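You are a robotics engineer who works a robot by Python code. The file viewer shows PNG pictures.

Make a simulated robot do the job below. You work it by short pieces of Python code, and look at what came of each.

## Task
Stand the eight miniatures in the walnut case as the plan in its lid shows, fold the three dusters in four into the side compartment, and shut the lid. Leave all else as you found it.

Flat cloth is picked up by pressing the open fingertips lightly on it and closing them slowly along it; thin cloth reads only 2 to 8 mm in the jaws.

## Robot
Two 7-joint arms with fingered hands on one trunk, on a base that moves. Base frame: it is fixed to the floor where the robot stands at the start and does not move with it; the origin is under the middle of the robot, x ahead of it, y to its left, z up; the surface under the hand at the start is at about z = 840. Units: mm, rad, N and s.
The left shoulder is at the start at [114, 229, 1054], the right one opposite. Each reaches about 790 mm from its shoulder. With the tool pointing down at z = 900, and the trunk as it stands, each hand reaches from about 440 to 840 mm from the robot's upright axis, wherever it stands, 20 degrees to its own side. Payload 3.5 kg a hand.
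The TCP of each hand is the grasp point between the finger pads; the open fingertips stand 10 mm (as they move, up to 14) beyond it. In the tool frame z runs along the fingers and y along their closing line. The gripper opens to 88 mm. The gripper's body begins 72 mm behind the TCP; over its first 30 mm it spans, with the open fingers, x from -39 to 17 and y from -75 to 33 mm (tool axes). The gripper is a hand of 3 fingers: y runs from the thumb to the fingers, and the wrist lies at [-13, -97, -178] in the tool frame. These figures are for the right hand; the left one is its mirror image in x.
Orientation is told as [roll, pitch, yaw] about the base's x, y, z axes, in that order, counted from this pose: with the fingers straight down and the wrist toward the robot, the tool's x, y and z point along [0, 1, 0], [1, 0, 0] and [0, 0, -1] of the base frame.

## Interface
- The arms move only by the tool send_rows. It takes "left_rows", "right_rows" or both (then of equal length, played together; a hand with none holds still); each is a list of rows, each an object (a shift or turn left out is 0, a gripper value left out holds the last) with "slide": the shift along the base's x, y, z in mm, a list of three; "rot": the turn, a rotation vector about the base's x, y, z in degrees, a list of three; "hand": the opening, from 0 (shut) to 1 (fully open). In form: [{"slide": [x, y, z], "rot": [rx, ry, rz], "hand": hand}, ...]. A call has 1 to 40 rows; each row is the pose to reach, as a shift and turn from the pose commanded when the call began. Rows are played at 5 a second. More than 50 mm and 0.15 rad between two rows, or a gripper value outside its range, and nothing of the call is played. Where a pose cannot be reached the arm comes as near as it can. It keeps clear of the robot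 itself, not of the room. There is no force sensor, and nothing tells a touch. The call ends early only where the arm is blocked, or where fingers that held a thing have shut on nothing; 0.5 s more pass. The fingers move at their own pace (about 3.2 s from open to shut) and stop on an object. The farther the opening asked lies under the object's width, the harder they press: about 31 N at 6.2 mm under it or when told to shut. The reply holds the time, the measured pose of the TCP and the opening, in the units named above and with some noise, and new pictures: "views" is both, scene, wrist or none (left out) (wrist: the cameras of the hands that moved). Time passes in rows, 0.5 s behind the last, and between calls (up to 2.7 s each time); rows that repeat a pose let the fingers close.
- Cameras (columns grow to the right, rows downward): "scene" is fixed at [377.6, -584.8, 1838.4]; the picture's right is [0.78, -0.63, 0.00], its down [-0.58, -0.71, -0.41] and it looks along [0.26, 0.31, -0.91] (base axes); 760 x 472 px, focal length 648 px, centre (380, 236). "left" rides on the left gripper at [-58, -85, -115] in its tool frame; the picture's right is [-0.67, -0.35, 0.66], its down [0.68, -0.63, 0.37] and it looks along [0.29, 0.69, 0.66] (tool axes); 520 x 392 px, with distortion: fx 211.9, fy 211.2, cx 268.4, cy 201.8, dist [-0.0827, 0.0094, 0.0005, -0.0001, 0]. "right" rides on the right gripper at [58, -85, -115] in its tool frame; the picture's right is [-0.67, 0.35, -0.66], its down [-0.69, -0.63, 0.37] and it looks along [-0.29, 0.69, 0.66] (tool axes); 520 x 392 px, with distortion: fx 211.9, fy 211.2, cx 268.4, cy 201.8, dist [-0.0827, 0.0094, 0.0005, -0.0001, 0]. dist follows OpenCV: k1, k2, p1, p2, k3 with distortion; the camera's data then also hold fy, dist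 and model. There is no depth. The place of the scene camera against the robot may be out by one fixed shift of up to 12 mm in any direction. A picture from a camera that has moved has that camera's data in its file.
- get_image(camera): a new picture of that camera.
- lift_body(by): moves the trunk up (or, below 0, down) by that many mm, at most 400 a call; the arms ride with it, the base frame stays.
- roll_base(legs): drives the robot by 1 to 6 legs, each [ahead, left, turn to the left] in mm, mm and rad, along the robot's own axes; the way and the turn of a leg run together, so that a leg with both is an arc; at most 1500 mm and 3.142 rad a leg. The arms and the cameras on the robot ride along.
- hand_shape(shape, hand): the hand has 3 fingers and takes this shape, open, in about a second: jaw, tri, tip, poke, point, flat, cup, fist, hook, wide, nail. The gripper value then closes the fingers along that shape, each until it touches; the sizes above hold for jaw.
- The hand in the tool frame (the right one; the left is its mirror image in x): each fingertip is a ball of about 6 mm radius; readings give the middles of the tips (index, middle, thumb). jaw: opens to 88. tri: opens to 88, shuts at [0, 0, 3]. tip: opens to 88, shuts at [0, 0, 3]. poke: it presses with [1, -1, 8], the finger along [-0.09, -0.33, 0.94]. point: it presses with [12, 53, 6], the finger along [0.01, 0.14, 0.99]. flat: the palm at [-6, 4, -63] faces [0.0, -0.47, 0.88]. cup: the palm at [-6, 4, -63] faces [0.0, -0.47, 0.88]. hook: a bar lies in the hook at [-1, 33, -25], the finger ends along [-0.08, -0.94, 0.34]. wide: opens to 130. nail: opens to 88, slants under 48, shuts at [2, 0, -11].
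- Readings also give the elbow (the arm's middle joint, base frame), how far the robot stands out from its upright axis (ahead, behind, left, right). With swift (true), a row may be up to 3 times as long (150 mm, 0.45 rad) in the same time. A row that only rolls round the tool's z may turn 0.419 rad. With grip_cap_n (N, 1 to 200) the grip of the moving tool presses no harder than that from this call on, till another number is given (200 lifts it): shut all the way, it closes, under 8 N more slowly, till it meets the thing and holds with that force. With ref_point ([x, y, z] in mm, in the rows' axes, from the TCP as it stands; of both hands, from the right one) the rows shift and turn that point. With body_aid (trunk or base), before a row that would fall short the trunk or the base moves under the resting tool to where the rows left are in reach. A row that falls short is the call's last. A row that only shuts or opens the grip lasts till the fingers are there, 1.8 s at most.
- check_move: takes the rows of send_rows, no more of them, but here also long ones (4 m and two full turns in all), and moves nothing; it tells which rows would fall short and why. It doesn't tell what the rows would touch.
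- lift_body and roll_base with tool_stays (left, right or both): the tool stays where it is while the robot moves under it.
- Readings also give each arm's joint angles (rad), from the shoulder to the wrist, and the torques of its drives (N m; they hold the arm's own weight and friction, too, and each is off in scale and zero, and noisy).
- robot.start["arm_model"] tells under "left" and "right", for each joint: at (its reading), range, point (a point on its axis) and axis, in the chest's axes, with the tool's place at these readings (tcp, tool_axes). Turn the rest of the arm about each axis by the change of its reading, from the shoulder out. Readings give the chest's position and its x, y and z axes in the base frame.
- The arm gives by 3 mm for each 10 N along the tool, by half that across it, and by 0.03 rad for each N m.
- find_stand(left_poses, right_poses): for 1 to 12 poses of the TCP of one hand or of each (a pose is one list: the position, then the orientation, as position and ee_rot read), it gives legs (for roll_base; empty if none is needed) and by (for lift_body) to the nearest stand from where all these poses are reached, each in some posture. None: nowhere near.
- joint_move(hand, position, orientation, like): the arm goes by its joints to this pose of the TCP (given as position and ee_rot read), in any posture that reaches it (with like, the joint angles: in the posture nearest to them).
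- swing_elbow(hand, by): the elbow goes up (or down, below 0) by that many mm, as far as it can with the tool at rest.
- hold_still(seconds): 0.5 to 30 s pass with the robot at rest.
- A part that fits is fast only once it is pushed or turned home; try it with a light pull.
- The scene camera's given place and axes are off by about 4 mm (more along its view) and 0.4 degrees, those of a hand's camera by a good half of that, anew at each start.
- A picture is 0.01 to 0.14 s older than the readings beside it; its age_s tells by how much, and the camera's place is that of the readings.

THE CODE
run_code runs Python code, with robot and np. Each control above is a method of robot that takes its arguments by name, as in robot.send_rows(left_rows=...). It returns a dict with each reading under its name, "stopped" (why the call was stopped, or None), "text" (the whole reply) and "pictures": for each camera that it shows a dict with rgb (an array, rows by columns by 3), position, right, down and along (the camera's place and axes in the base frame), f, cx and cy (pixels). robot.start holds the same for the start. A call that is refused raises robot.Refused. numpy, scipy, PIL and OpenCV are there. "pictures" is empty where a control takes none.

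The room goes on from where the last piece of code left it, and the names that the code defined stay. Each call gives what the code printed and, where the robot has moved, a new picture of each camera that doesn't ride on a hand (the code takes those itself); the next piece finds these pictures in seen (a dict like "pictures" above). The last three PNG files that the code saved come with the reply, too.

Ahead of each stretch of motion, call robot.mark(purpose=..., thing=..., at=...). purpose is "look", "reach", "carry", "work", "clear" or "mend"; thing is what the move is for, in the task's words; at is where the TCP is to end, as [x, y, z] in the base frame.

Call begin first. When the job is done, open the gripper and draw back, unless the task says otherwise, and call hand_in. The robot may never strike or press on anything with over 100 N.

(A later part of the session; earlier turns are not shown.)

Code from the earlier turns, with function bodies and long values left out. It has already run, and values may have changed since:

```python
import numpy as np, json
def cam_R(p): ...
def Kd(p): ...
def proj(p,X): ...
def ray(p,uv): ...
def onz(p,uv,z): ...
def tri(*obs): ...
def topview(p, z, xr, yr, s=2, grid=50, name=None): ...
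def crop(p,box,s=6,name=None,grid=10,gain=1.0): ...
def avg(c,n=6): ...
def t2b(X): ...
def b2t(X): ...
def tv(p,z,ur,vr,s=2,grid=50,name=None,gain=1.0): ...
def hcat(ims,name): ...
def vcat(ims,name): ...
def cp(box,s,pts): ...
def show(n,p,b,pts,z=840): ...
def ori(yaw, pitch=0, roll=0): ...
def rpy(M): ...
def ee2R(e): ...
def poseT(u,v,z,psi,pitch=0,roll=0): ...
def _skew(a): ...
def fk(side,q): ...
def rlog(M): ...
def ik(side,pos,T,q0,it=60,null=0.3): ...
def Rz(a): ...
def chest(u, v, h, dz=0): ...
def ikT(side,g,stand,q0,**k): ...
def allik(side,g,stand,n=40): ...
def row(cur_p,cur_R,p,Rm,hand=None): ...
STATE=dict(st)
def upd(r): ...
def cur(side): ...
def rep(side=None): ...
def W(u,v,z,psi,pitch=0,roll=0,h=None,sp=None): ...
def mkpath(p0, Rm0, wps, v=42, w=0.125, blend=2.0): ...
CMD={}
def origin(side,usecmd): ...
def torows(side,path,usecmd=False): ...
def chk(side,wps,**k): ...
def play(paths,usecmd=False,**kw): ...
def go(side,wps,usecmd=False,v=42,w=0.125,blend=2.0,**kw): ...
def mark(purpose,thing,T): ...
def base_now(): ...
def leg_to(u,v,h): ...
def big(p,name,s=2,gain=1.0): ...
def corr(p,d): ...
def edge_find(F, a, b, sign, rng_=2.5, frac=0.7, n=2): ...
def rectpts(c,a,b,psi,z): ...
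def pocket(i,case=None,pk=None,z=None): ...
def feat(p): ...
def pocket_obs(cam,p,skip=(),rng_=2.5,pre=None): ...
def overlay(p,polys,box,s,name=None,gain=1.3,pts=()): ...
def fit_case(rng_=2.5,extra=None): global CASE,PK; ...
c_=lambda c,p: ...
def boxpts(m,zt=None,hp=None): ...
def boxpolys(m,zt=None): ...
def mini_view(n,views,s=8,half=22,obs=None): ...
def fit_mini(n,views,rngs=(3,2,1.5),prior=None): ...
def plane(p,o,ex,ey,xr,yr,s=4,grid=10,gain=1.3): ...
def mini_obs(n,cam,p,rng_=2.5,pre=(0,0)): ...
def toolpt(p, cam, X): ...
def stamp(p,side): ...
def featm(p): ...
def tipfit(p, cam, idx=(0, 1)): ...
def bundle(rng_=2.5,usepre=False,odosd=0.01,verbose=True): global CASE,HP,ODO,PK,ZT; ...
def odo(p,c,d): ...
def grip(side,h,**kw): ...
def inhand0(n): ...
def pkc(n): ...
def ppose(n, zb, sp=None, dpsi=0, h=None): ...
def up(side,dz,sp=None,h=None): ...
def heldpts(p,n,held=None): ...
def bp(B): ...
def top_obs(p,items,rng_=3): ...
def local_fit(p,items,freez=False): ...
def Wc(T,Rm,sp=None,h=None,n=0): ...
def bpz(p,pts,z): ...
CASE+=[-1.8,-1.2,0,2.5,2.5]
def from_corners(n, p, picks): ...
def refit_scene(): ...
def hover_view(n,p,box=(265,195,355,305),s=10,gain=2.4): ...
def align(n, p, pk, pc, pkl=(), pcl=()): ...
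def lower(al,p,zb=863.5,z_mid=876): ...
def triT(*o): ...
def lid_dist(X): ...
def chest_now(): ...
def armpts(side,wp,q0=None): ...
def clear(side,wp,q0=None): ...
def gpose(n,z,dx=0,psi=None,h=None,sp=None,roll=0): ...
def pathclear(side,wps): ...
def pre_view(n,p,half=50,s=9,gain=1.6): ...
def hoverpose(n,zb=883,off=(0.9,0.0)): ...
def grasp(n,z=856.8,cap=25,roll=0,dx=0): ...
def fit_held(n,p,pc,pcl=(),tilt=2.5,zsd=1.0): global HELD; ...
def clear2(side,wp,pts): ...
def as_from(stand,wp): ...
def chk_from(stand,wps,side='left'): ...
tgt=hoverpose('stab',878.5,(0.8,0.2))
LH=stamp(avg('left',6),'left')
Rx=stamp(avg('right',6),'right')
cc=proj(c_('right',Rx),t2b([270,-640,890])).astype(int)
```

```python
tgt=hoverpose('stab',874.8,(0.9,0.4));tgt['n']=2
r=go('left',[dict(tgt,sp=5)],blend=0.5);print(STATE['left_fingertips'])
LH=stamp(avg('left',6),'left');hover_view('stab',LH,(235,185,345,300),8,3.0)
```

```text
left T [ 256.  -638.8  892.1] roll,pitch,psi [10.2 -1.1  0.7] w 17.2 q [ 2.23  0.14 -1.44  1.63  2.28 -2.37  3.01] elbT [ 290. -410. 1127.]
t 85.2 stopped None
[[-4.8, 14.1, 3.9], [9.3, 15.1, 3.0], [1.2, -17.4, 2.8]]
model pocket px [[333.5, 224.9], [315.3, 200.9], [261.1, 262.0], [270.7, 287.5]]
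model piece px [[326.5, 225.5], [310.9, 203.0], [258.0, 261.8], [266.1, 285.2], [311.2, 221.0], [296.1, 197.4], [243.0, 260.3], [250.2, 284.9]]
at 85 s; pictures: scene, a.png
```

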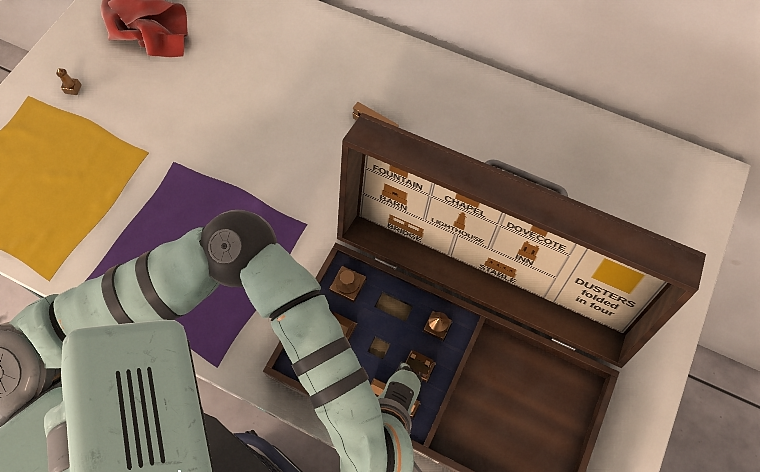

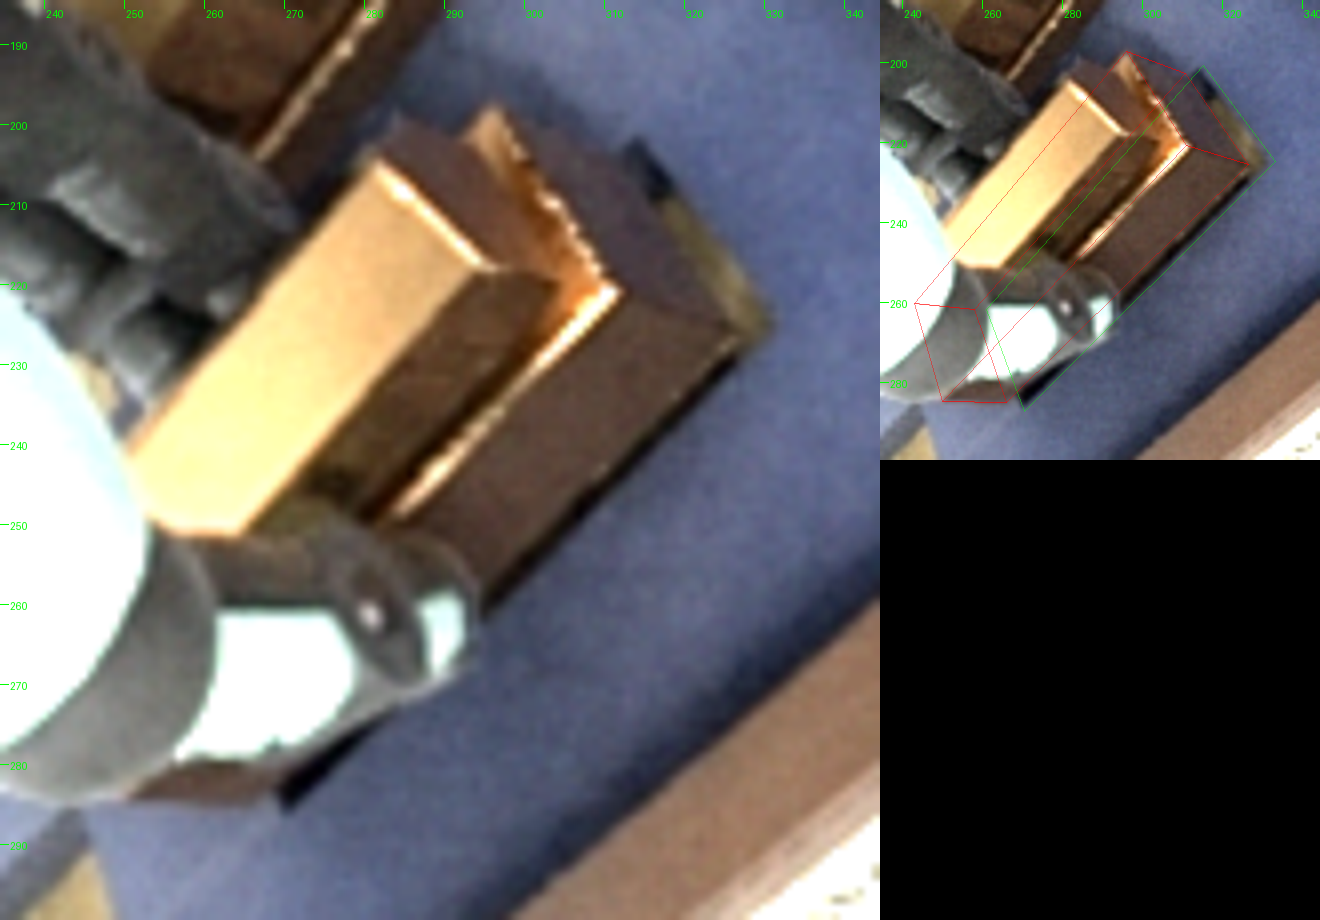

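```python
fit_held('stab',LH,{0:(326.2,225.6),3:(266.3,285.2),4:(312,221),5:(296.2,197.3)},[(0,3,(295.5,257)),(4,7,(285,248.7)),(0,1,(317.7,212))],tilt=2,zsd=1)
print(heldpts(LH,'stab').round(1)[:4]);print(bpz(LH,[(331.5,224.6),(314,201.6),(270.3,286.2)],CASE[3]))
al=align('stab',LH,{0:(331.5,224.6),1:(314,201.6),3:(270.3,286.2)},{0:(326.2,225.6),3:(266.3,285.2),5:(296.2,197.3)},pcl=[(0,3,(295.5,257)),(0,1,(317.7,212))])
print(b2t(CMD['left'][0]).round(1),np.degrees(rpy(CMD['left'][1])).round(1))
```

```text
in hand: change [-0.1  -0.07  0.06  0.08 -0.34  0.1 ] res [ 0.6 -0.1  0.   0.1 -0.4 -0.   0.1  0.1  0.4 -0.1 -0.3] t [-0.2 -1.4 16.2]
[[ 242.7 -672.8  876.2]
 [ 265.9 -673.2  876.3]
 [ 267.1 -599.4  876. ]
 [ 243.9 -599.   876. ]]
[[243.2, -674.3], [268.0, -674.1], [243.1, -599.1]]
pocket [ 2.5568e+02 -6.3647e+02 -4.0000e-02  2.5140e+01  7.5660e+01] res [ 0.1  0.1  0.  -0.3 -0.3  0.2 -0.3 -0.4  0. ] 
piece [ 254.96 -636.02] -0.89 dx [0.02 0.06 0.04] res [ 0.5 -0.1 -0.   0.1  0.   0.2  0.4 -0.3  0. ]
shift [ 0.72 -0.45] turn 0.85
[ 256.7 -639.5  890.7] [10.5 -1.3 26.6]
at 85 s; pictures: none, as the robot has not moved
```

```python
r=upd(robot.swing_elbow(hand='left',by=45));rep('left');print(STATE['left_fingertips'])
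LH=stamp(avg('left',6),'left');hover_view('stab',LH,(235,185,345,300),8,3.0)
```

```text
left T [ 256.5 -639.2  892.1] roll,pitch,psi [10.1 -1.1  0.7] w 17.2 q [ 2.23  0.14 -1.44  1.63  2.28 -2.37  3.  ] elbT [ 290. -409. 1127.]
t 85.6 stopped None
[[-4.8, 14.1, 3.9], [9.3, 15.1, 3.0], [1.2, -17.4, 2.8]]
model pocket px [[333.4, 226.1], [315.2, 201.9], [260.9, 262.9], [270.5, 288.4]]
model piece px [[326.8, 225.6], [310.9, 203.1], [258.1, 262.0], [266.4, 285.5], [311.6, 221.2], [296.2, 197.6], [243.1, 260.6], [250.5, 285.3]]
at 86 s; pictures: scene, a.png
```

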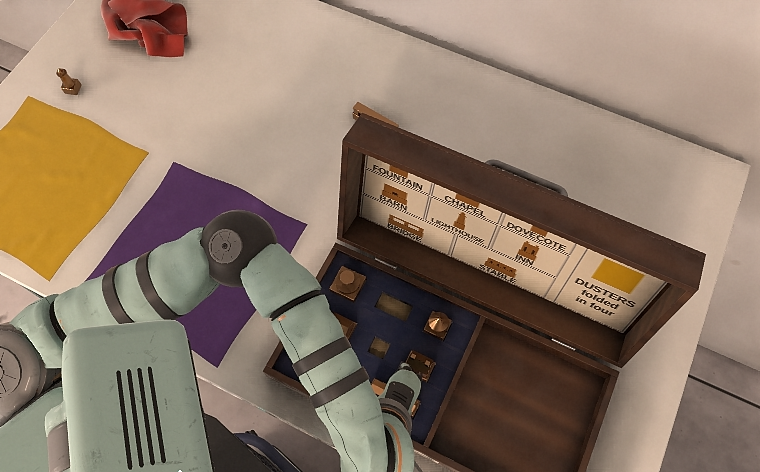

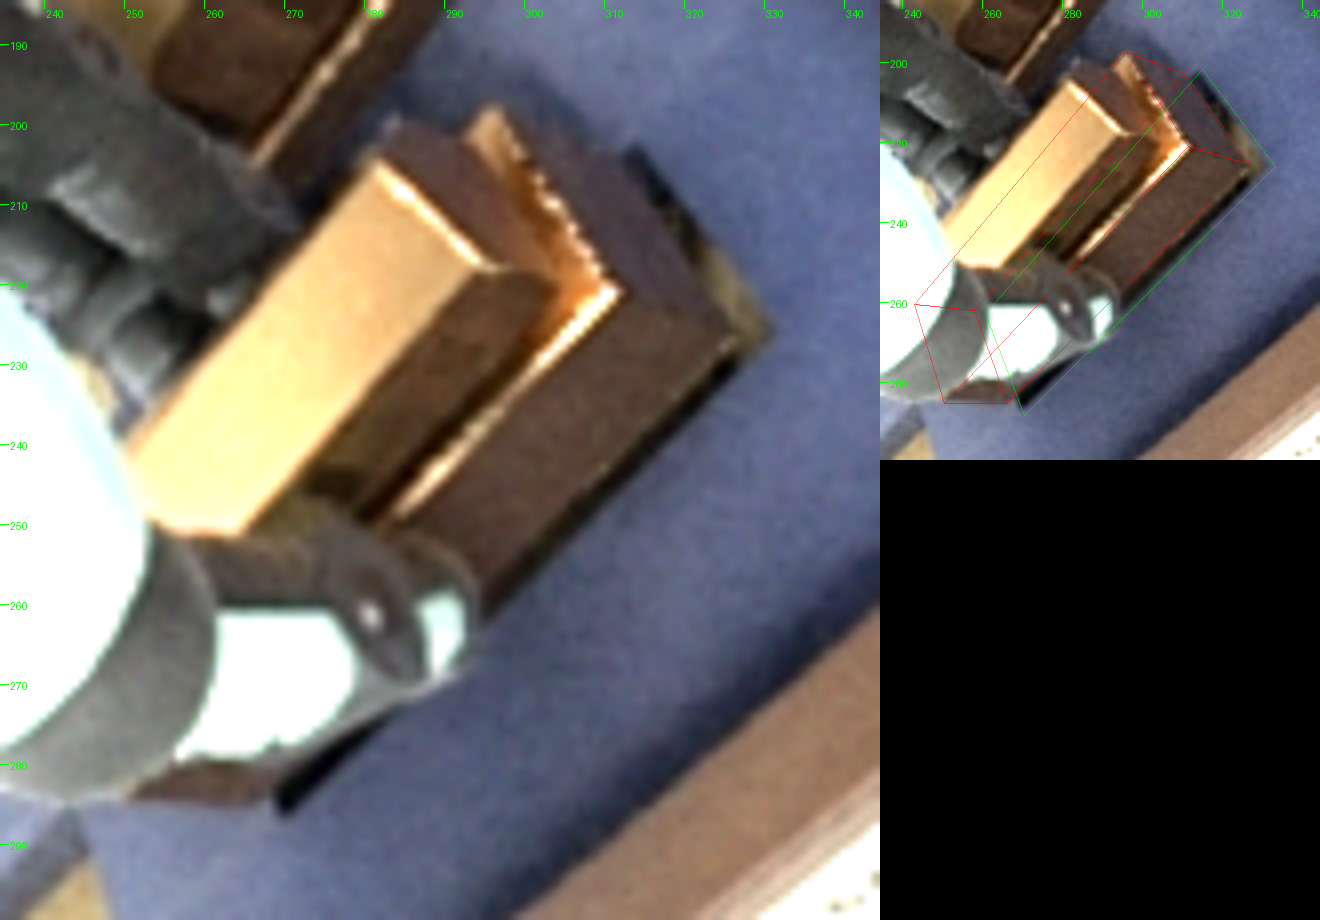

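```python
print([l for l in r['text'].split('\n') if 'elbow' in l or 'allow' in l or 'short' in l])
p,Rm=CMD['left'];pT=b2t(p)
mark('carry','stable',[256.7,-639.5,883])
r=go('left',[Wc([pT[0],pT[1],883.5],Rm,2.5)],usecmd=True,blend=0.5);print(STATE['left_fingertips'])
LI=stamp(avg('left',4),'left');hover_view('stab',LI,(235,185,345,300),7,3.0)
```

```text
['left_elbow: [436.0, -248.0, 1127.0]', 'right_elbow: [283.0, -908.0, 1142.0]']
left T [ 256.8 -639.2  884.6] roll,pitch,psi [10.1 -1.1  0.7] w 17.2 q [ 2.22  0.13 -1.45  1.63  2.26 -2.36  3.  ] elbT [ 291. -410. 1122.]
t 86.7 stopped None
[[-4.8, 14.1, 3.9], [9.3, 15.1, 3.0], [1.2, -17.4, 2.8]]
model pocket px [[327.0, 224.3], [308.9, 199.5], [254.3, 262.4], [263.6, 288.7]]
model piece px [[326.7, 225.5], [310.9, 203.0], [258.1, 261.9], [266.3, 285.3], [311.5, 221.1], [296.1, 197.5], [243.1, 260.5], [250.5, 285.2]]
at 87 s; pictures: scene, a.png
```

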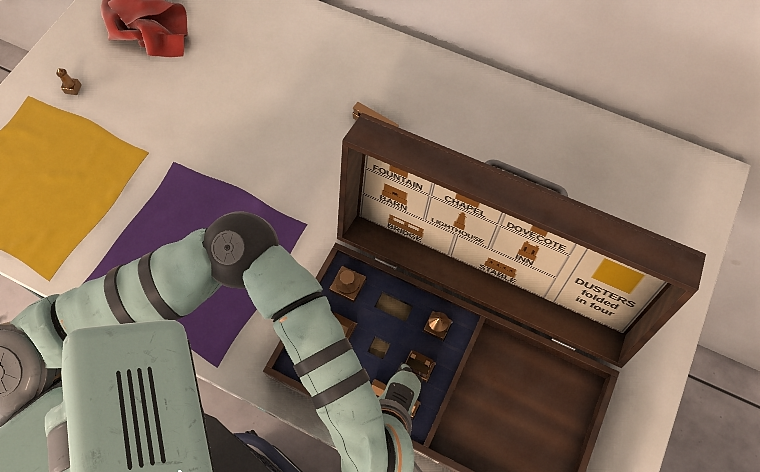

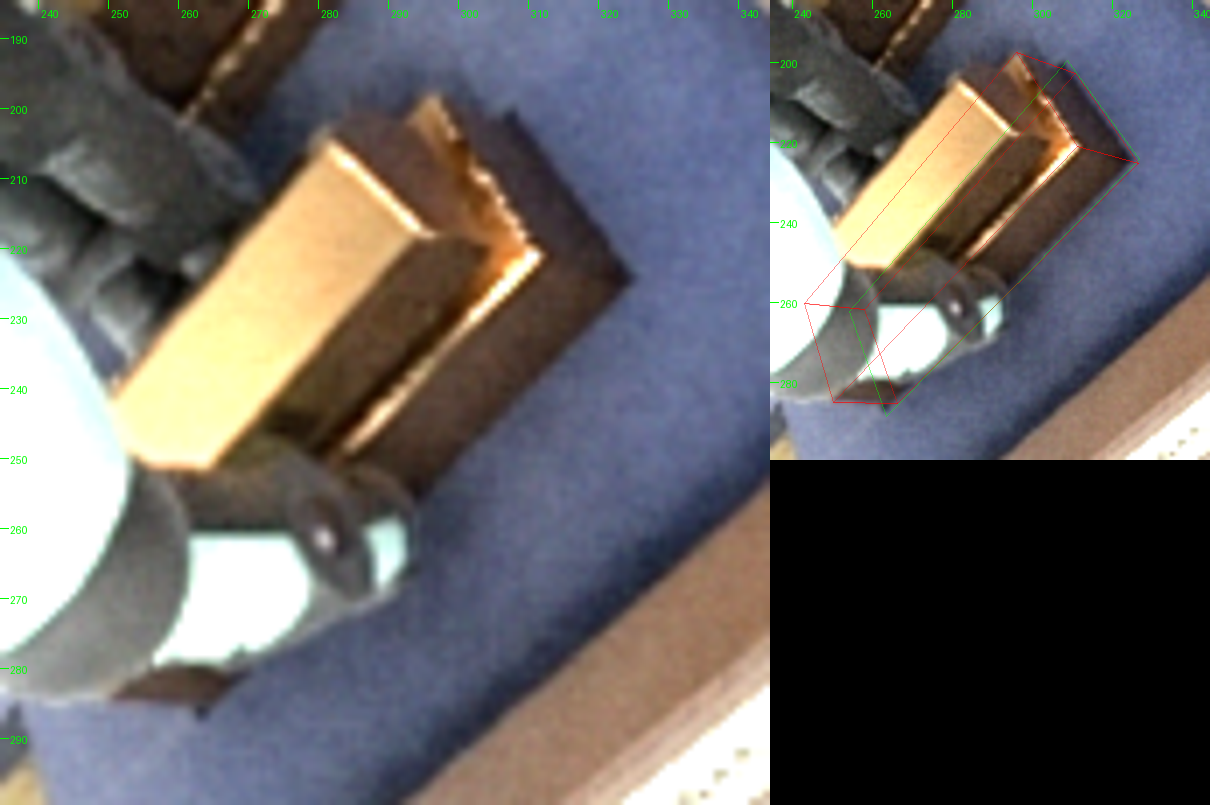

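```python
def release(h,dz=0,lift=45,usecmd=True,back=(0,0)):
    p,Rm=origin('left',usecmd);p=p+[0,0,dz]
    path=([(p,Rm,None)] if dz else [])+[(p,Rm,h)]
    return path,p,Rm
mark('clear','stable',[256,-639,935])
path,p,Rm=release(35,-2)
wp=[dict(p=p+[0,0,52],R=Rm,sp=25,h=38),W(290,-520,950,-5),W(430,-340,960,-8),W(660,-335,935,-8),gpose('bridge',905)]
pathclear('left',wp);print(chk('left',wp+[gpose('bridge',857)])[:150])
r=play({'left':path},True);LJ=stamp(avg('left',3),'left');rep('left')
mark('reach','bridge',[683,-399,857])
wp[0]['h']=max(38,STATE['left_gripper_width']+1)
r=go('left',wp,usecmd=True)
LA_=stamp(avg('left',5),'left');pre_view('bridge',LA_,54,8);big(LA_,'b.png');crop(LJ,(235,185,345,300),4,'c.png',10,2.6)
```

```text
lid room {'cam': 30, 'palm': 78, 'knuck': 49, 'tip': 51, 'wrist': 60, 'j6': 42, 'fore0.3': 89, 'fore0.7': 152, 'fore1.0': 232} ik err 0.3 margin 0.17
left hand would fall short: row 1 (row 1: the arm would meet the robot's body; short by 35.0 mm and 0.017 rad; another posture of the arm reaches the 
left T [ 256.4 -639.5  883.8] roll,pitch,psi [10.1 -1.1  0.7] w 38.1 q [ 2.22  0.13 -1.45  1.62  2.26 -2.35  3.  ] elbT [ 290. -411. 1121.]
t 88.4 stopped None
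left T [ 683.8 -401.   906.4] roll,pitch,psi [-0.4  0.1 -8.6] w 38.6 q [ 1.73  0.84 -1.1   1.03  1.52 -1.42  1.13] elbT [ 373. -183. 1049.]
t 93.6 stopped None
model px [[359.0, 234.5], [346.9, 220.8], [279.9, 278.4], [287.0, 293.5], [352.4, 229.5], [339.9, 215.3], [270.0, 276.5], [276.9, 292.3]]
at 94 s; pictures: scene, a.png, b.png, c.png
```

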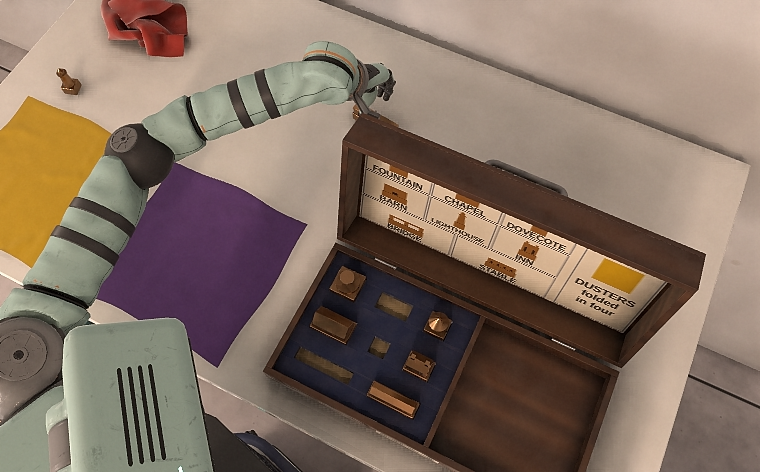

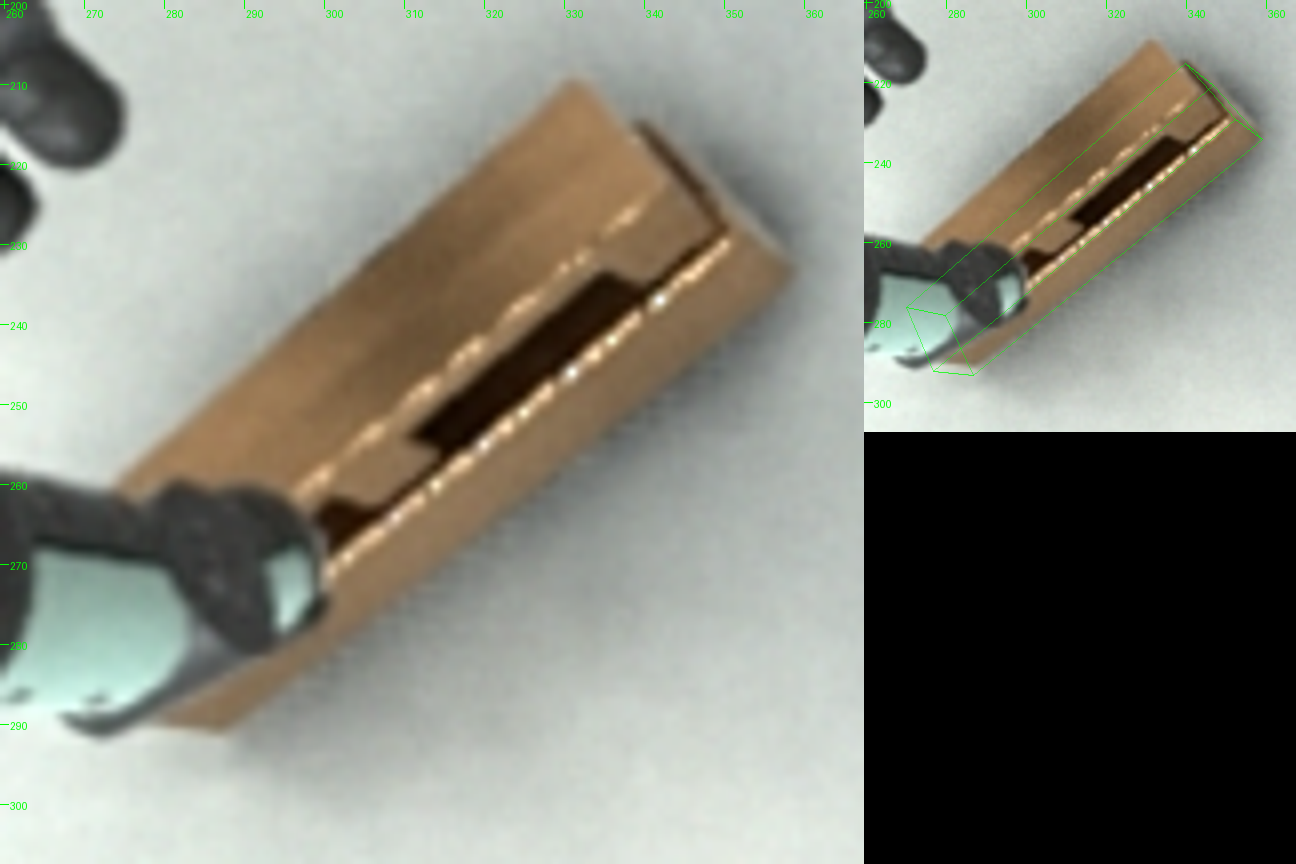

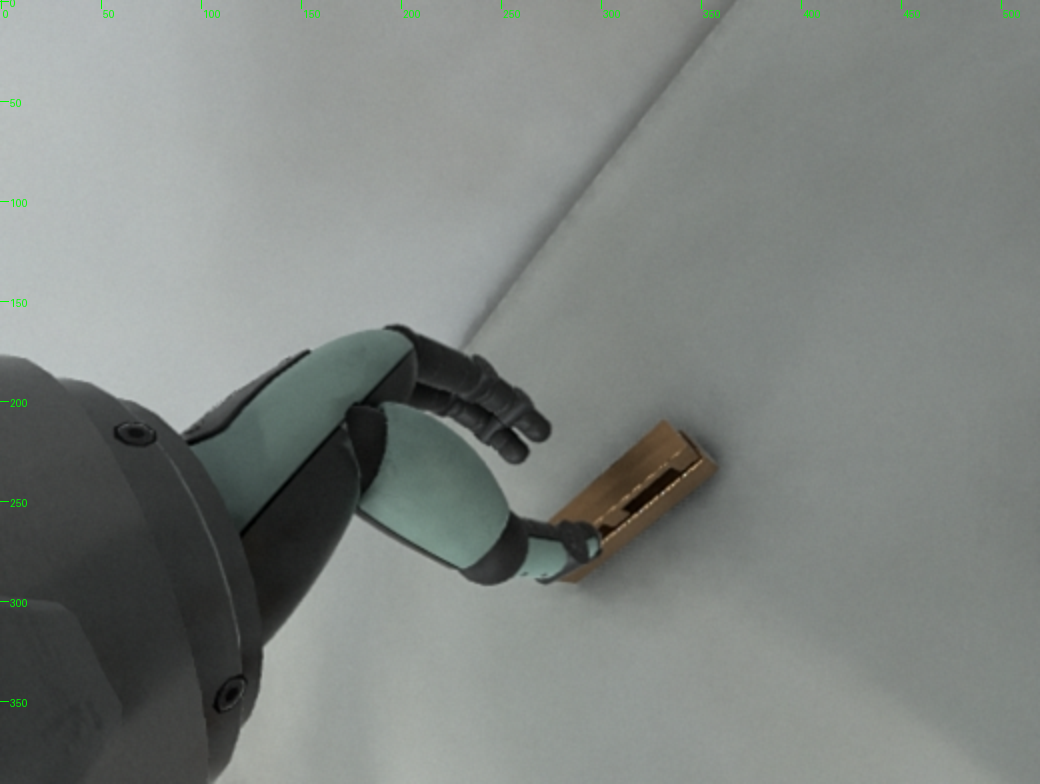

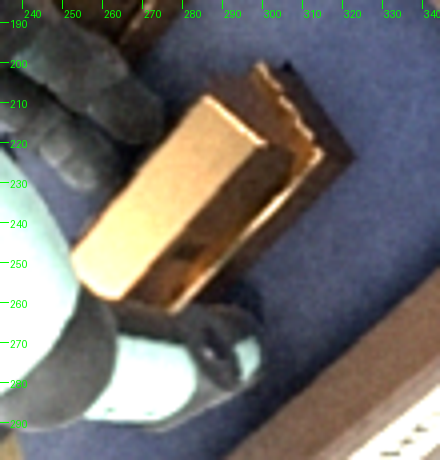

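```python
from_corners('bridge',LA_,{0:(359,233),3:(287.5,291.2),5:(339.8,214.3),4:(351.3,229)})
for stand in [base_now(),(-130,-412,-15),(-103,-412,-5),(-103,-370,-10)]:
    for roll in (-10,0,10):
        q,e,m,pts=ikT('left',(256,-523,890,0,0,roll),stand,np.array([2.3,.5,-1.5,2,2,-2,2.8]),it=80);print(np.round(stand),roll,q.round(2),round(e,1),round(m,2),pts[3].round(0))
```

```text
bridge [ 684.5 -399.8   -8.3   17.4   89.9] res [-0.3  0.4 -0.9  0.5 -0.  -0.2  0.8 -0.7]
[-104. -411.  -15.] -10 [ 2.96  0.4  -2.1   2.35  1.7  -0.96  2.99] 10.7 0.01 [ 187. -333. 1308.]
[-104. -411.  -15.] 0 [ 2.8   0.43 -1.96  2.24  1.97 -1.28  2.85] 0.1 0.15 [ 227. -334. 1284.]
[-104. -411.  -15.] 10 [ 2.75  0.37 -1.9   2.12  2.17 -1.48  2.72] 0.0 0.22 [ 234. -351. 1269.]
[-130 -412  -15] -10 [ 2.79  0.52 -2.05  2.32  1.68 -1.14  2.98] 0.0 0.02 [ 215. -307. 1285.]
[-130 -412  -15] 0 [ 2.75  0.48 -1.98  2.21  1.93 -1.3   2.79] 0.0 0.21 [ 219. -321. 1276.]
[-130 -412  -15] 10 [ 2.7   0.42 -1.93  2.09  2.13 -1.49  2.67] 0.0 0.27 [ 225. -340. 1261.]
[-103 -412   -5] -10 [ 2.77  0.38 -1.88  2.2   1.73 -1.17  2.91] 0.2 0.09 [ 214. -292. 1274.]
[-103 -412   -5] 0 [ 2.72  0.33 -1.82  2.09  1.96 -1.36  2.74] 0.0 0.25 [ 221. -306. 1260.]
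[-103 -412   -5] 10 [ 2.68  0.26 -1.77  1.97  2.14 -1.57  2.64] 0.4 0.29 [ 225. -325. 1244.]
[-103 -370  -10] -10 [ 2.8   0.32 -1.92  2.12  1.81 -1.15  2.91] 0.2 0.1 [ 211. -293. 1275.]
[-103 -370  -10] 0 [ 2.73  0.28 -1.85  2.    2.03 -1.36  2.74] 0.0 0.23 [ 222. -304. 1258.]
[-103 -370  -10] 10 [ 2.68  0.22 -1.8   1.87  2.21 -1.58  2.64] 0.3 0.28 [ 227. -322. 1240.]
at 94 s; pictures: none, as the robot has not moved
```

```python
LG=grasp('bridge',856.5,11);pre_view('bridge',LG,58,8)
```

```text
left T [ 684.6 -400.3  856.1] roll,pitch,psi [-0.1 -0.3 -8.5] w 38.6 q [ 1.65  0.82 -1.12  1.05  1.42 -1.33  1.14] elbT [ 372. -180. 1024.]
t 95.0 stopped None
left T [ 684.6 -401.2  856.1] roll,pitch,psi [-0.1 -0.3 -8.5] w 14.6 q [ 1.65  0.82 -1.12  1.05  1.42 -1.33  1.14] elbT [ 372. -180. 1024.]
t 96.9 stopped None
[[-5.4, 11.1, 4.0], [9.8, 12.1, 2.6], [0.1, -13.8, 2.7]]
model px [[334.8, 215.7], [321.7, 200.2], [245.3, 270.5], [251.3, 288.2], [324.1, 207.7], [310.9, 191.7], [231.3, 267.6], [236.7, 286.3]]
at 97 s; pictures: scene, a.png
```

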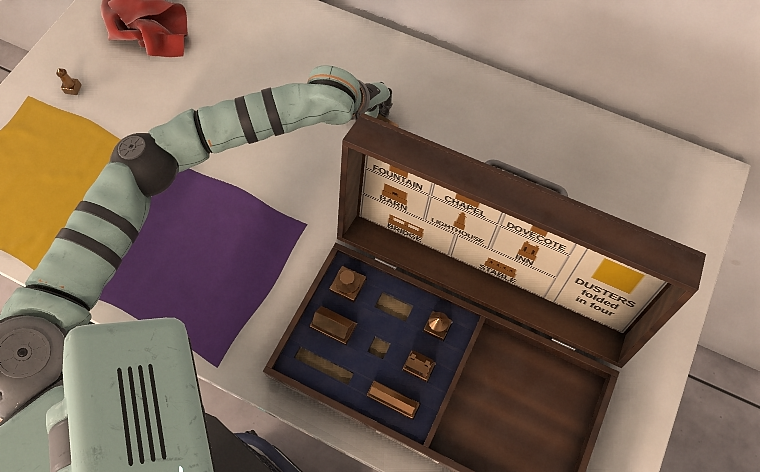

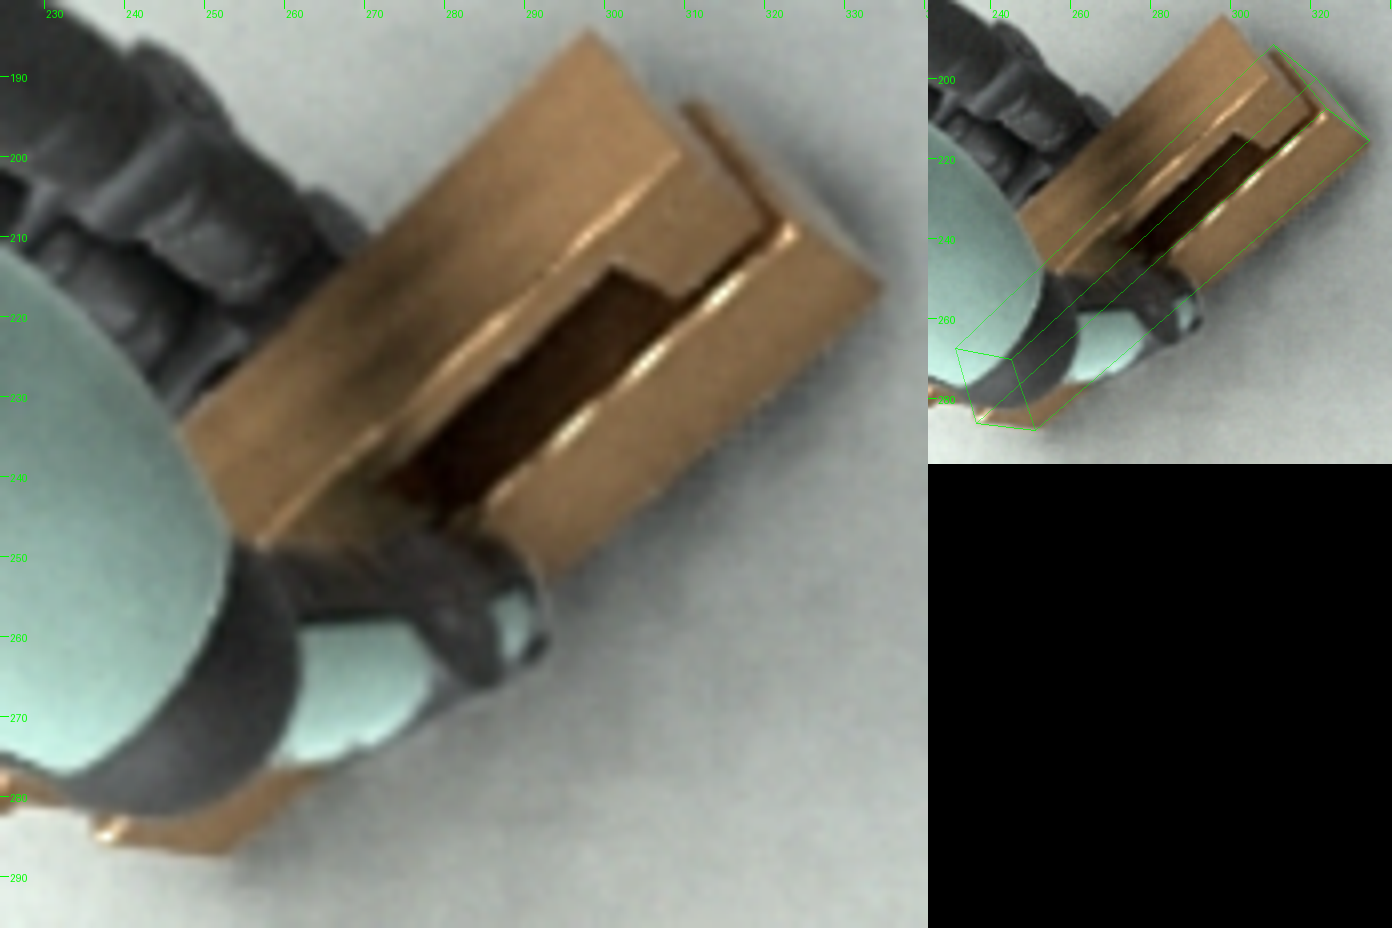

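```python
HELD=inhand0('bridge')
fit_held('bridge',LG,{0:(335,216.2),3:(253,287.7),4:(324.2,208.7),5:(311.3,192.6),7:(236.2,286)},tilt=1,zsd=.3)
tgt=hoverpose('bridge',881,(0.8,0.3))
wp=[dict(up('left',35,25)),W(660,-330,915,-8),W(440,-340,935,-8),W(275,-470,938,-4),dict(tgt,p=tgt['p']+t2b([0,8,24])),dict(tgt,sp=15)]
t=chk('left',wp+[ppose('bridge',865)]);print(t[:200]);pathclear('left',wp)
if t.startswith('every'):
    mark('carry','bridge',b2t(ppose('bridge',865)['p']))
    r=go('left',wp);print(STATE['left_fingertips'])
    LH=stamp(avg('left',6),'left');hover_view('bridge',LH,(230,180,350,300),8,2.8)
```

```text
in hand: change [-0.2  -0.38  0.06 -1.05  0.28 -1.05] res [ 0.3  0.2 -1.1  0.1 -0.1  0.  -0.1 -0.4  1.   0. ] t [ 1.3 -0.7 15.5]
every row is in reach
left fingertips at the last pose, as now bent (base frame): [[464.0, -365.0, 877.0], [459.0, -351.0, 878.0], [440.0, -372.0, 878.0]]
lid room {'cam': 33, 'palm': 80, 'knuck': 57, 'tip': 60, 'wrist': 66, 'j6': 48, 'fore0.3': 90, 'fore0.7': 154, 'fore1.0': 232} ik err 0.2 margin 0.08
left T [ 255.5 -522.6  896.2] roll,pitch,psi [ 1.3 -0.5  1. ] w 13.3 q [ 2.5   0.53 -1.68  2.24  2.07 -1.78  3.02] elbT [ 294. -314. 1227.]
t 101.2 stopped None
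[[-3.9, 11.4, 4.9], [9.8, 12.1, 2.6], [0.1, -13.8, 2.7]]
model pocket px [[343.6, 219.5], [328.9, 201.6], [252.6, 270.1], [259.3, 289.9]]
model piece px [[335.4, 216.5], [322.6, 200.5], [246.3, 269.9], [252.0, 287.8], [324.3, 208.7], [311.4, 192.2], [232.2, 267.1], [237.3, 285.9]]
at 101 s; pictures: scene, a.png
```

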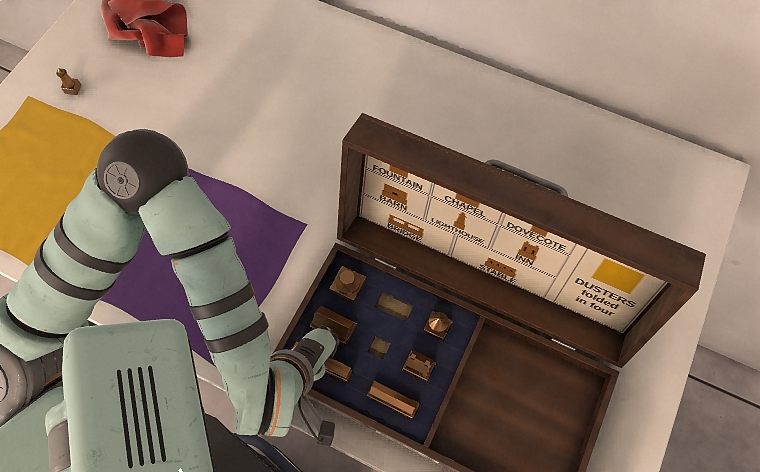

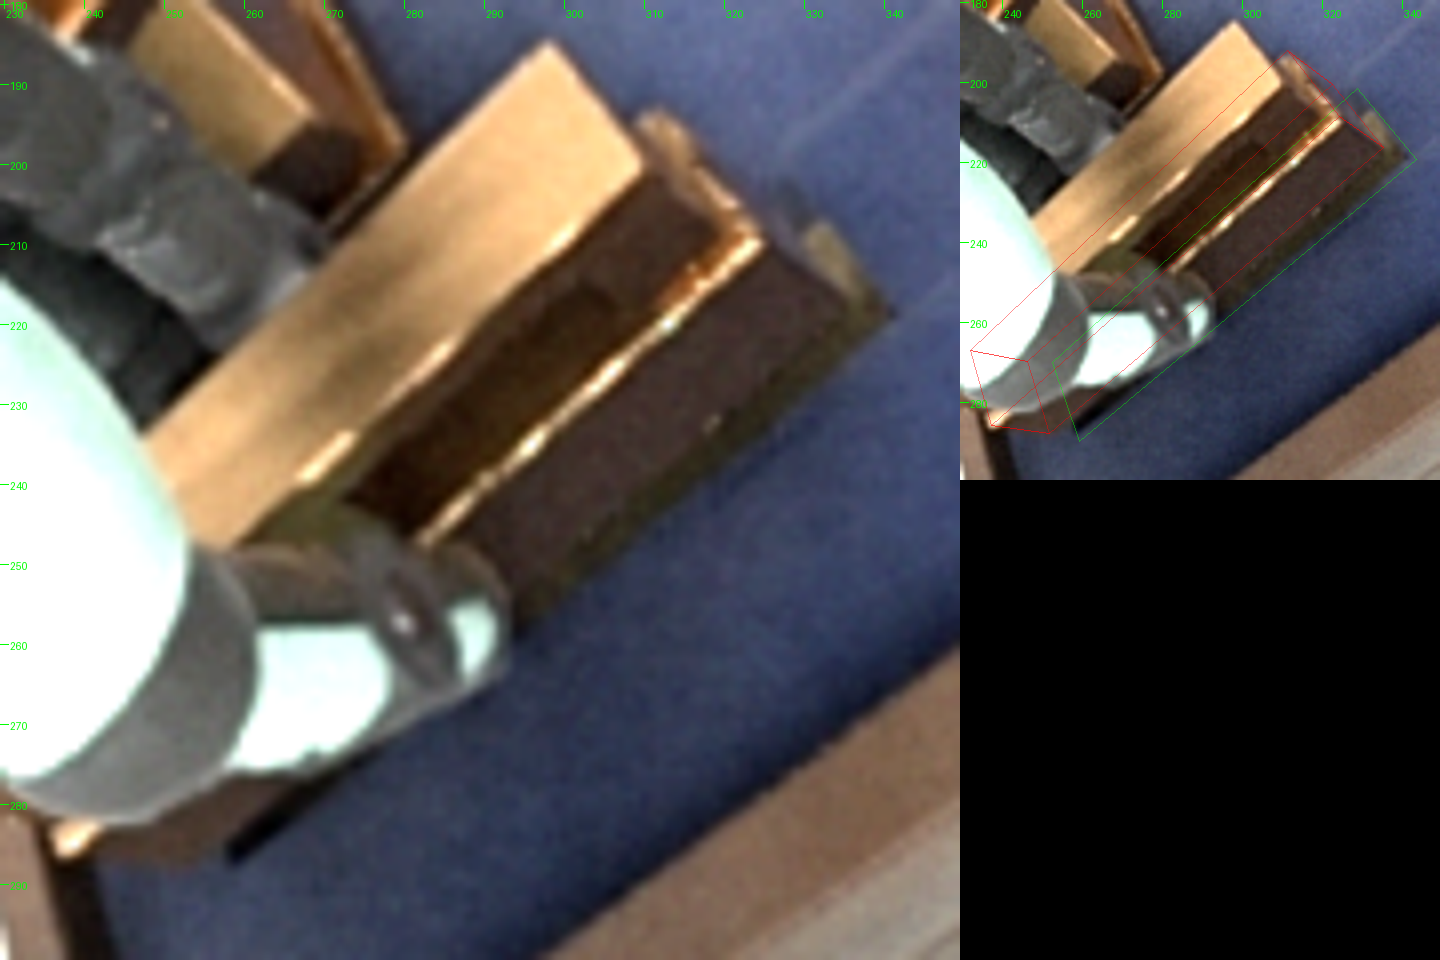

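```python
al=align('bridge',LH,{0:(341.3,218.7),1:(327.5,201.8),3:(258.3,287.7)},{0:(335.5,217.2),3:(253,288),5:(311.5,192.8),7:(236.2,286.4)},pcl=[(0,3,(318.5,232.3)),(0,3,(302.5,246.5))])
def at_al(al,p,z,sp=4,n=0):
    h0,d,dpsi=al;Rr=Rz(dpsi);tp=b2t(p['tp']);return Wc(Rr@(tp-h0)+h0+[d[0],d[1],z-h0[2]],Rr@p['tR'],sp,n=n)
w=at_al(al,LH,874.5,3,2);print('want',b2t(w['p']).round(1),(np.degrees(rpy(w['R']))-[0,0,25]).round(1))
r=go('left',[w],blend=0.5);print(STATE['left_fingertips'])
LH=stamp(avg('left',6),'left');hover_view('bridge',LH,(230,180,350,300),8,3.2)
```

```text
pocket [ 2.5665e+02 -5.2103e+02 -4.1000e-01  1.9330e+01  9.1930e+01] res [ 0.   0.1 -0.  -0.3 -0.1  0.2 -0.3 -0.2 -0.2] 
piece [ 254.28 -520.88] -0.02 dx [-0.55  0.15 -0.24] res [ 0.3  0.2 -1.   0.3  0.3  0.2  1.   0.1  0.2  0.7 -0.1]
shift [ 2.37 -0.15] turn -0.38
want [ 257.8 -522.8  889.9] [ 1.3 -0.5  0.6]
left T [ 258.8 -522.3  890. ] roll,pitch,psi [ 1.4 -0.4  0.5] w 13.3 q [ 2.48  0.52 -1.69  2.24  2.04 -1.77  3.01] elbT [ 298. -314. 1222.]
t 102.1 stopped None
[[-3.9, 11.4, 4.9], [9.8, 12.1, 2.6], [0.1, -13.8, 2.7]]
model pocket px [[342.5, 219.4], [327.2, 201.0], [249.0, 272.6], [255.8, 293.3]]
model piece px [[335.3, 216.5], [322.5, 200.6], [246.2, 270.1], [251.9, 287.9], [324.1, 208.8], [311.2, 192.3], [232.1, 267.3], [237.2, 286.1]]
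at 102 s; pictures: scene, a.png
```

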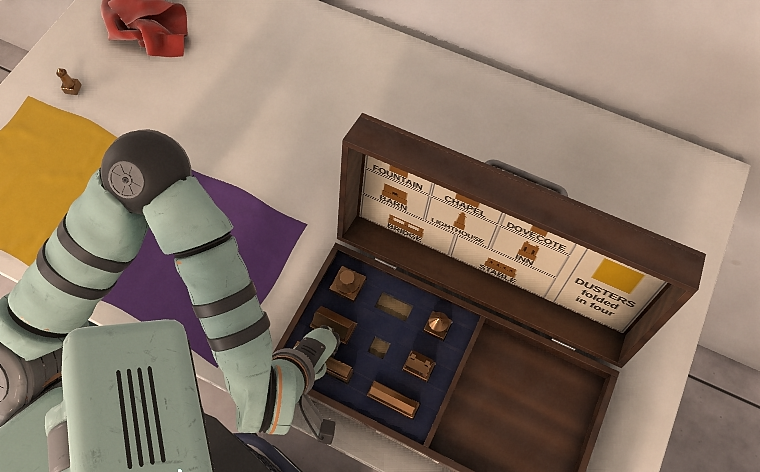

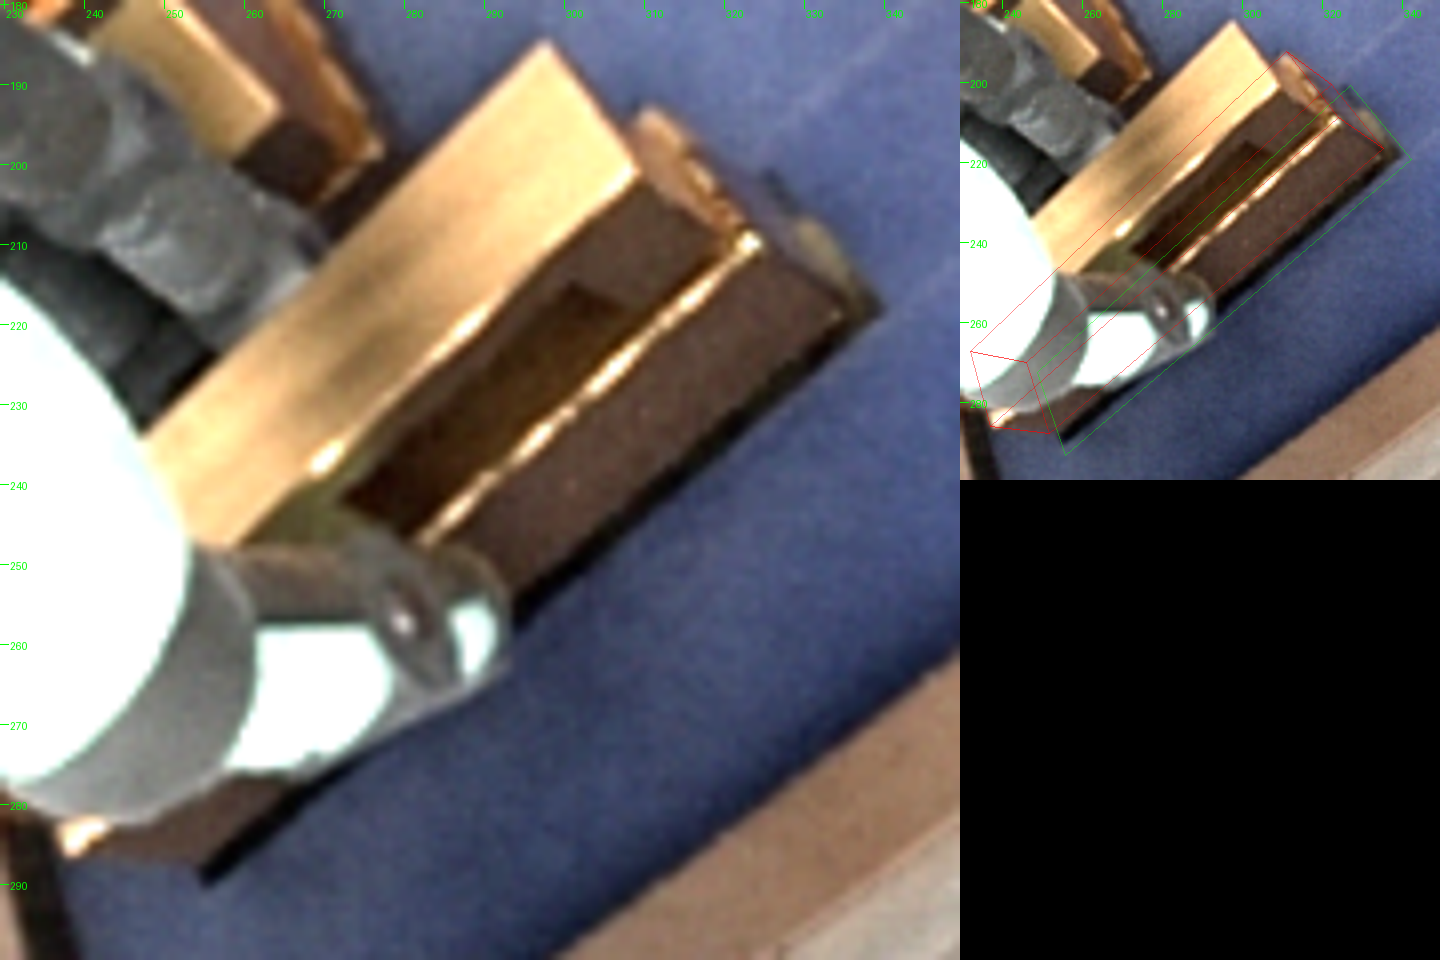

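```python
al=align('bridge',LH,{0:(340.2,218.3),1:(325.8,200.7),3:(255,290.4)},{0:(335.3,217.2),3:(253.2,288),5:(311,192.5),7:(237.2,286.5)},pcl=[(0,3,(295,252.6))])
w1=at_al(al,LH,873.8,2,1);w2=at_al(al,LH,866,3);print('want',b2t(w2['p']).round(1))
r=go('left',[w1,w2],blend=0.5);print(STATE['left_fingertips'])
LI=stamp(avg('left',4),'left');hover_view('bridge',LI,(230,180,350,300),7,3.0)
```

```text
pocket [ 2.5692e+02 -5.2133e+02 -5.0000e-01  1.9370e+01  9.1830e+01] res [ 0.1  0.  -0.  -0.3 -0.2  0.2 -0.3 -0.3 -0.3] 
piece [ 257.69 -520.74] -0.19 dx [-0.47 -0.04  0.11] res [ 0.3 -0.3 -1.   0.5  0.5  0.1  0.2  0.2  0.7  0. ]
shift [-0.77 -0.6 ] turn -0.32
want [ 258.  -522.9  881.4]
left T [ 257.8 -523.4  883.1] roll,pitch,psi [ 1.3 -0.5  0.5] w 13.3 q [ 2.49  0.51 -1.72  2.25  2.02 -1.73  3.02] elbT [ 295. -319. 1224.]
t 103.5 stopped None
[[-3.9, 11.5, 3.1], [9.8, 12.1, 2.6], [-0.7, -15.2, 2.8]]
model pocket px [[335.9, 216.3], [320.8, 197.7], [241.9, 271.3], [248.4, 292.2]]
model piece px [[335.2, 216.5], [322.4, 200.5], [246.1, 270.0], [251.8, 287.9], [324.0, 208.8], [311.1, 192.3], [232.0, 267.2], [237.1, 286.0]]
at 103 s; pictures: scene, a.png
```

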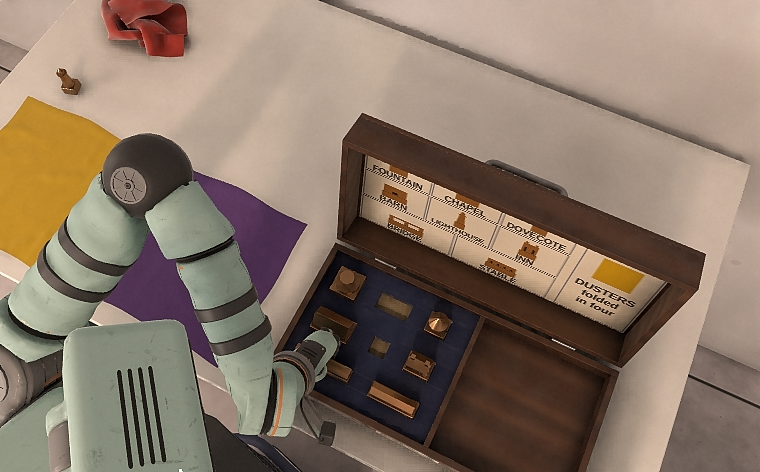

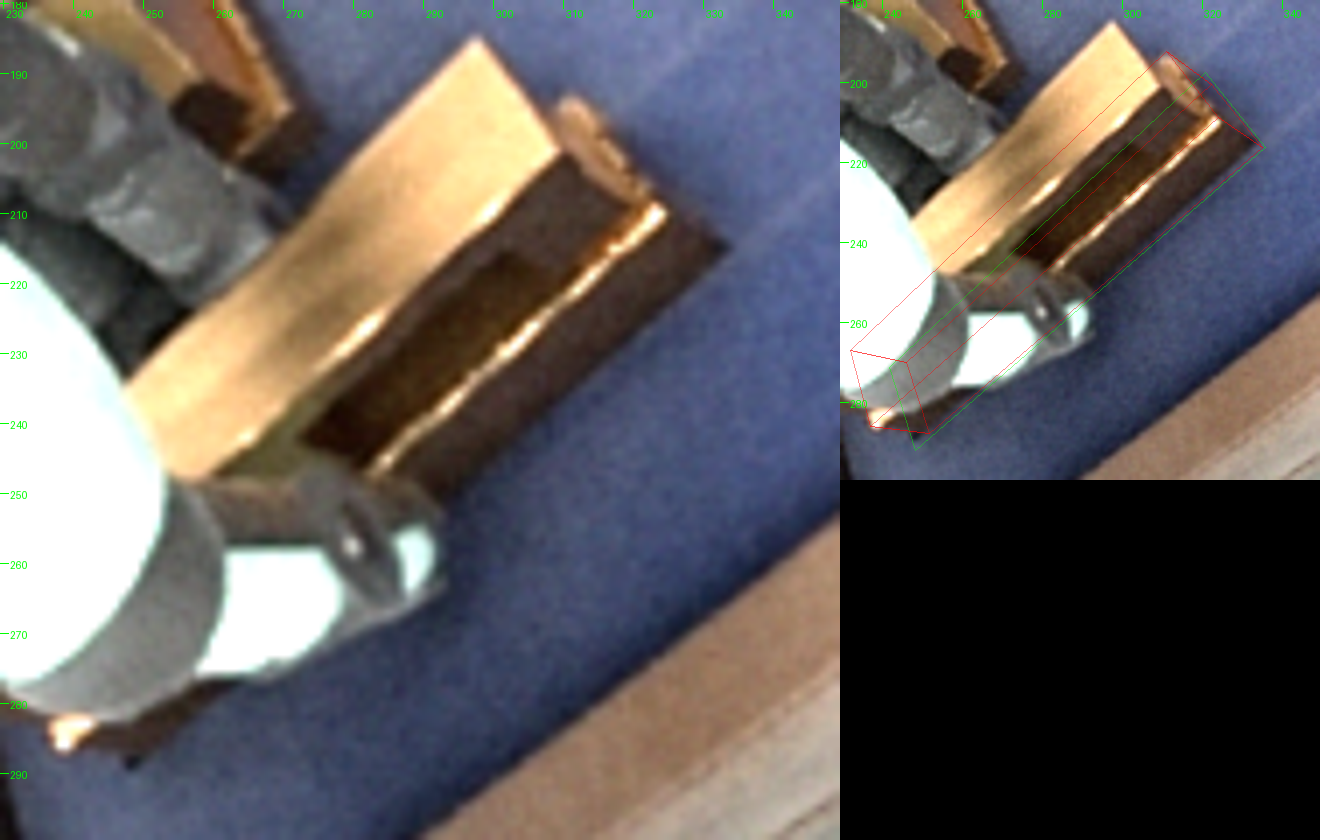

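```python
mark('clear','bridge',[258,-523,935])
path,p,Rm=release(30)
r=play({'left':path},True);LJ=stamp(avg('left',3),'left');rep('left')
wp=[dict(p=p+[0,0,45],R=Rm,sp=25,h=max(34,STATE['left_gripper_width']+1)),W(310,-420,950,0),W(460,0,960,12,h=40),gpose('light',926)]
t=chk('left',wp+[gpose('light',857)]);print(t[:150])
if t.startswith('every'):
    mark('reach','lighthouse',[512,143,857])
    r=go('left',wp,usecmd=True)
    LA_=stamp(avg('left',5),'left');pre_view('light',LA_,35,11);big(LA_,'b.png');crop(LJ,(230,180,350,300),4,'c.png',10,2.6)
```

```text
left T [ 257.8 -523.3  882.7] roll,pitch,psi [ 1.3 -0.5  0.5] w 35.7 q [ 2.49  0.5  -1.73  2.24  2.01 -1.73  3.02] elbT [ 295. -319. 1224.]
t 105.0 stopped None
left hand would fall short: row 3 (row 3: joint 1, 4 at its end (1 is at the shoulder); short by 408.0 mm and 0.192 rad; another posture of the arm re
at 105 s; pictures: scene
```

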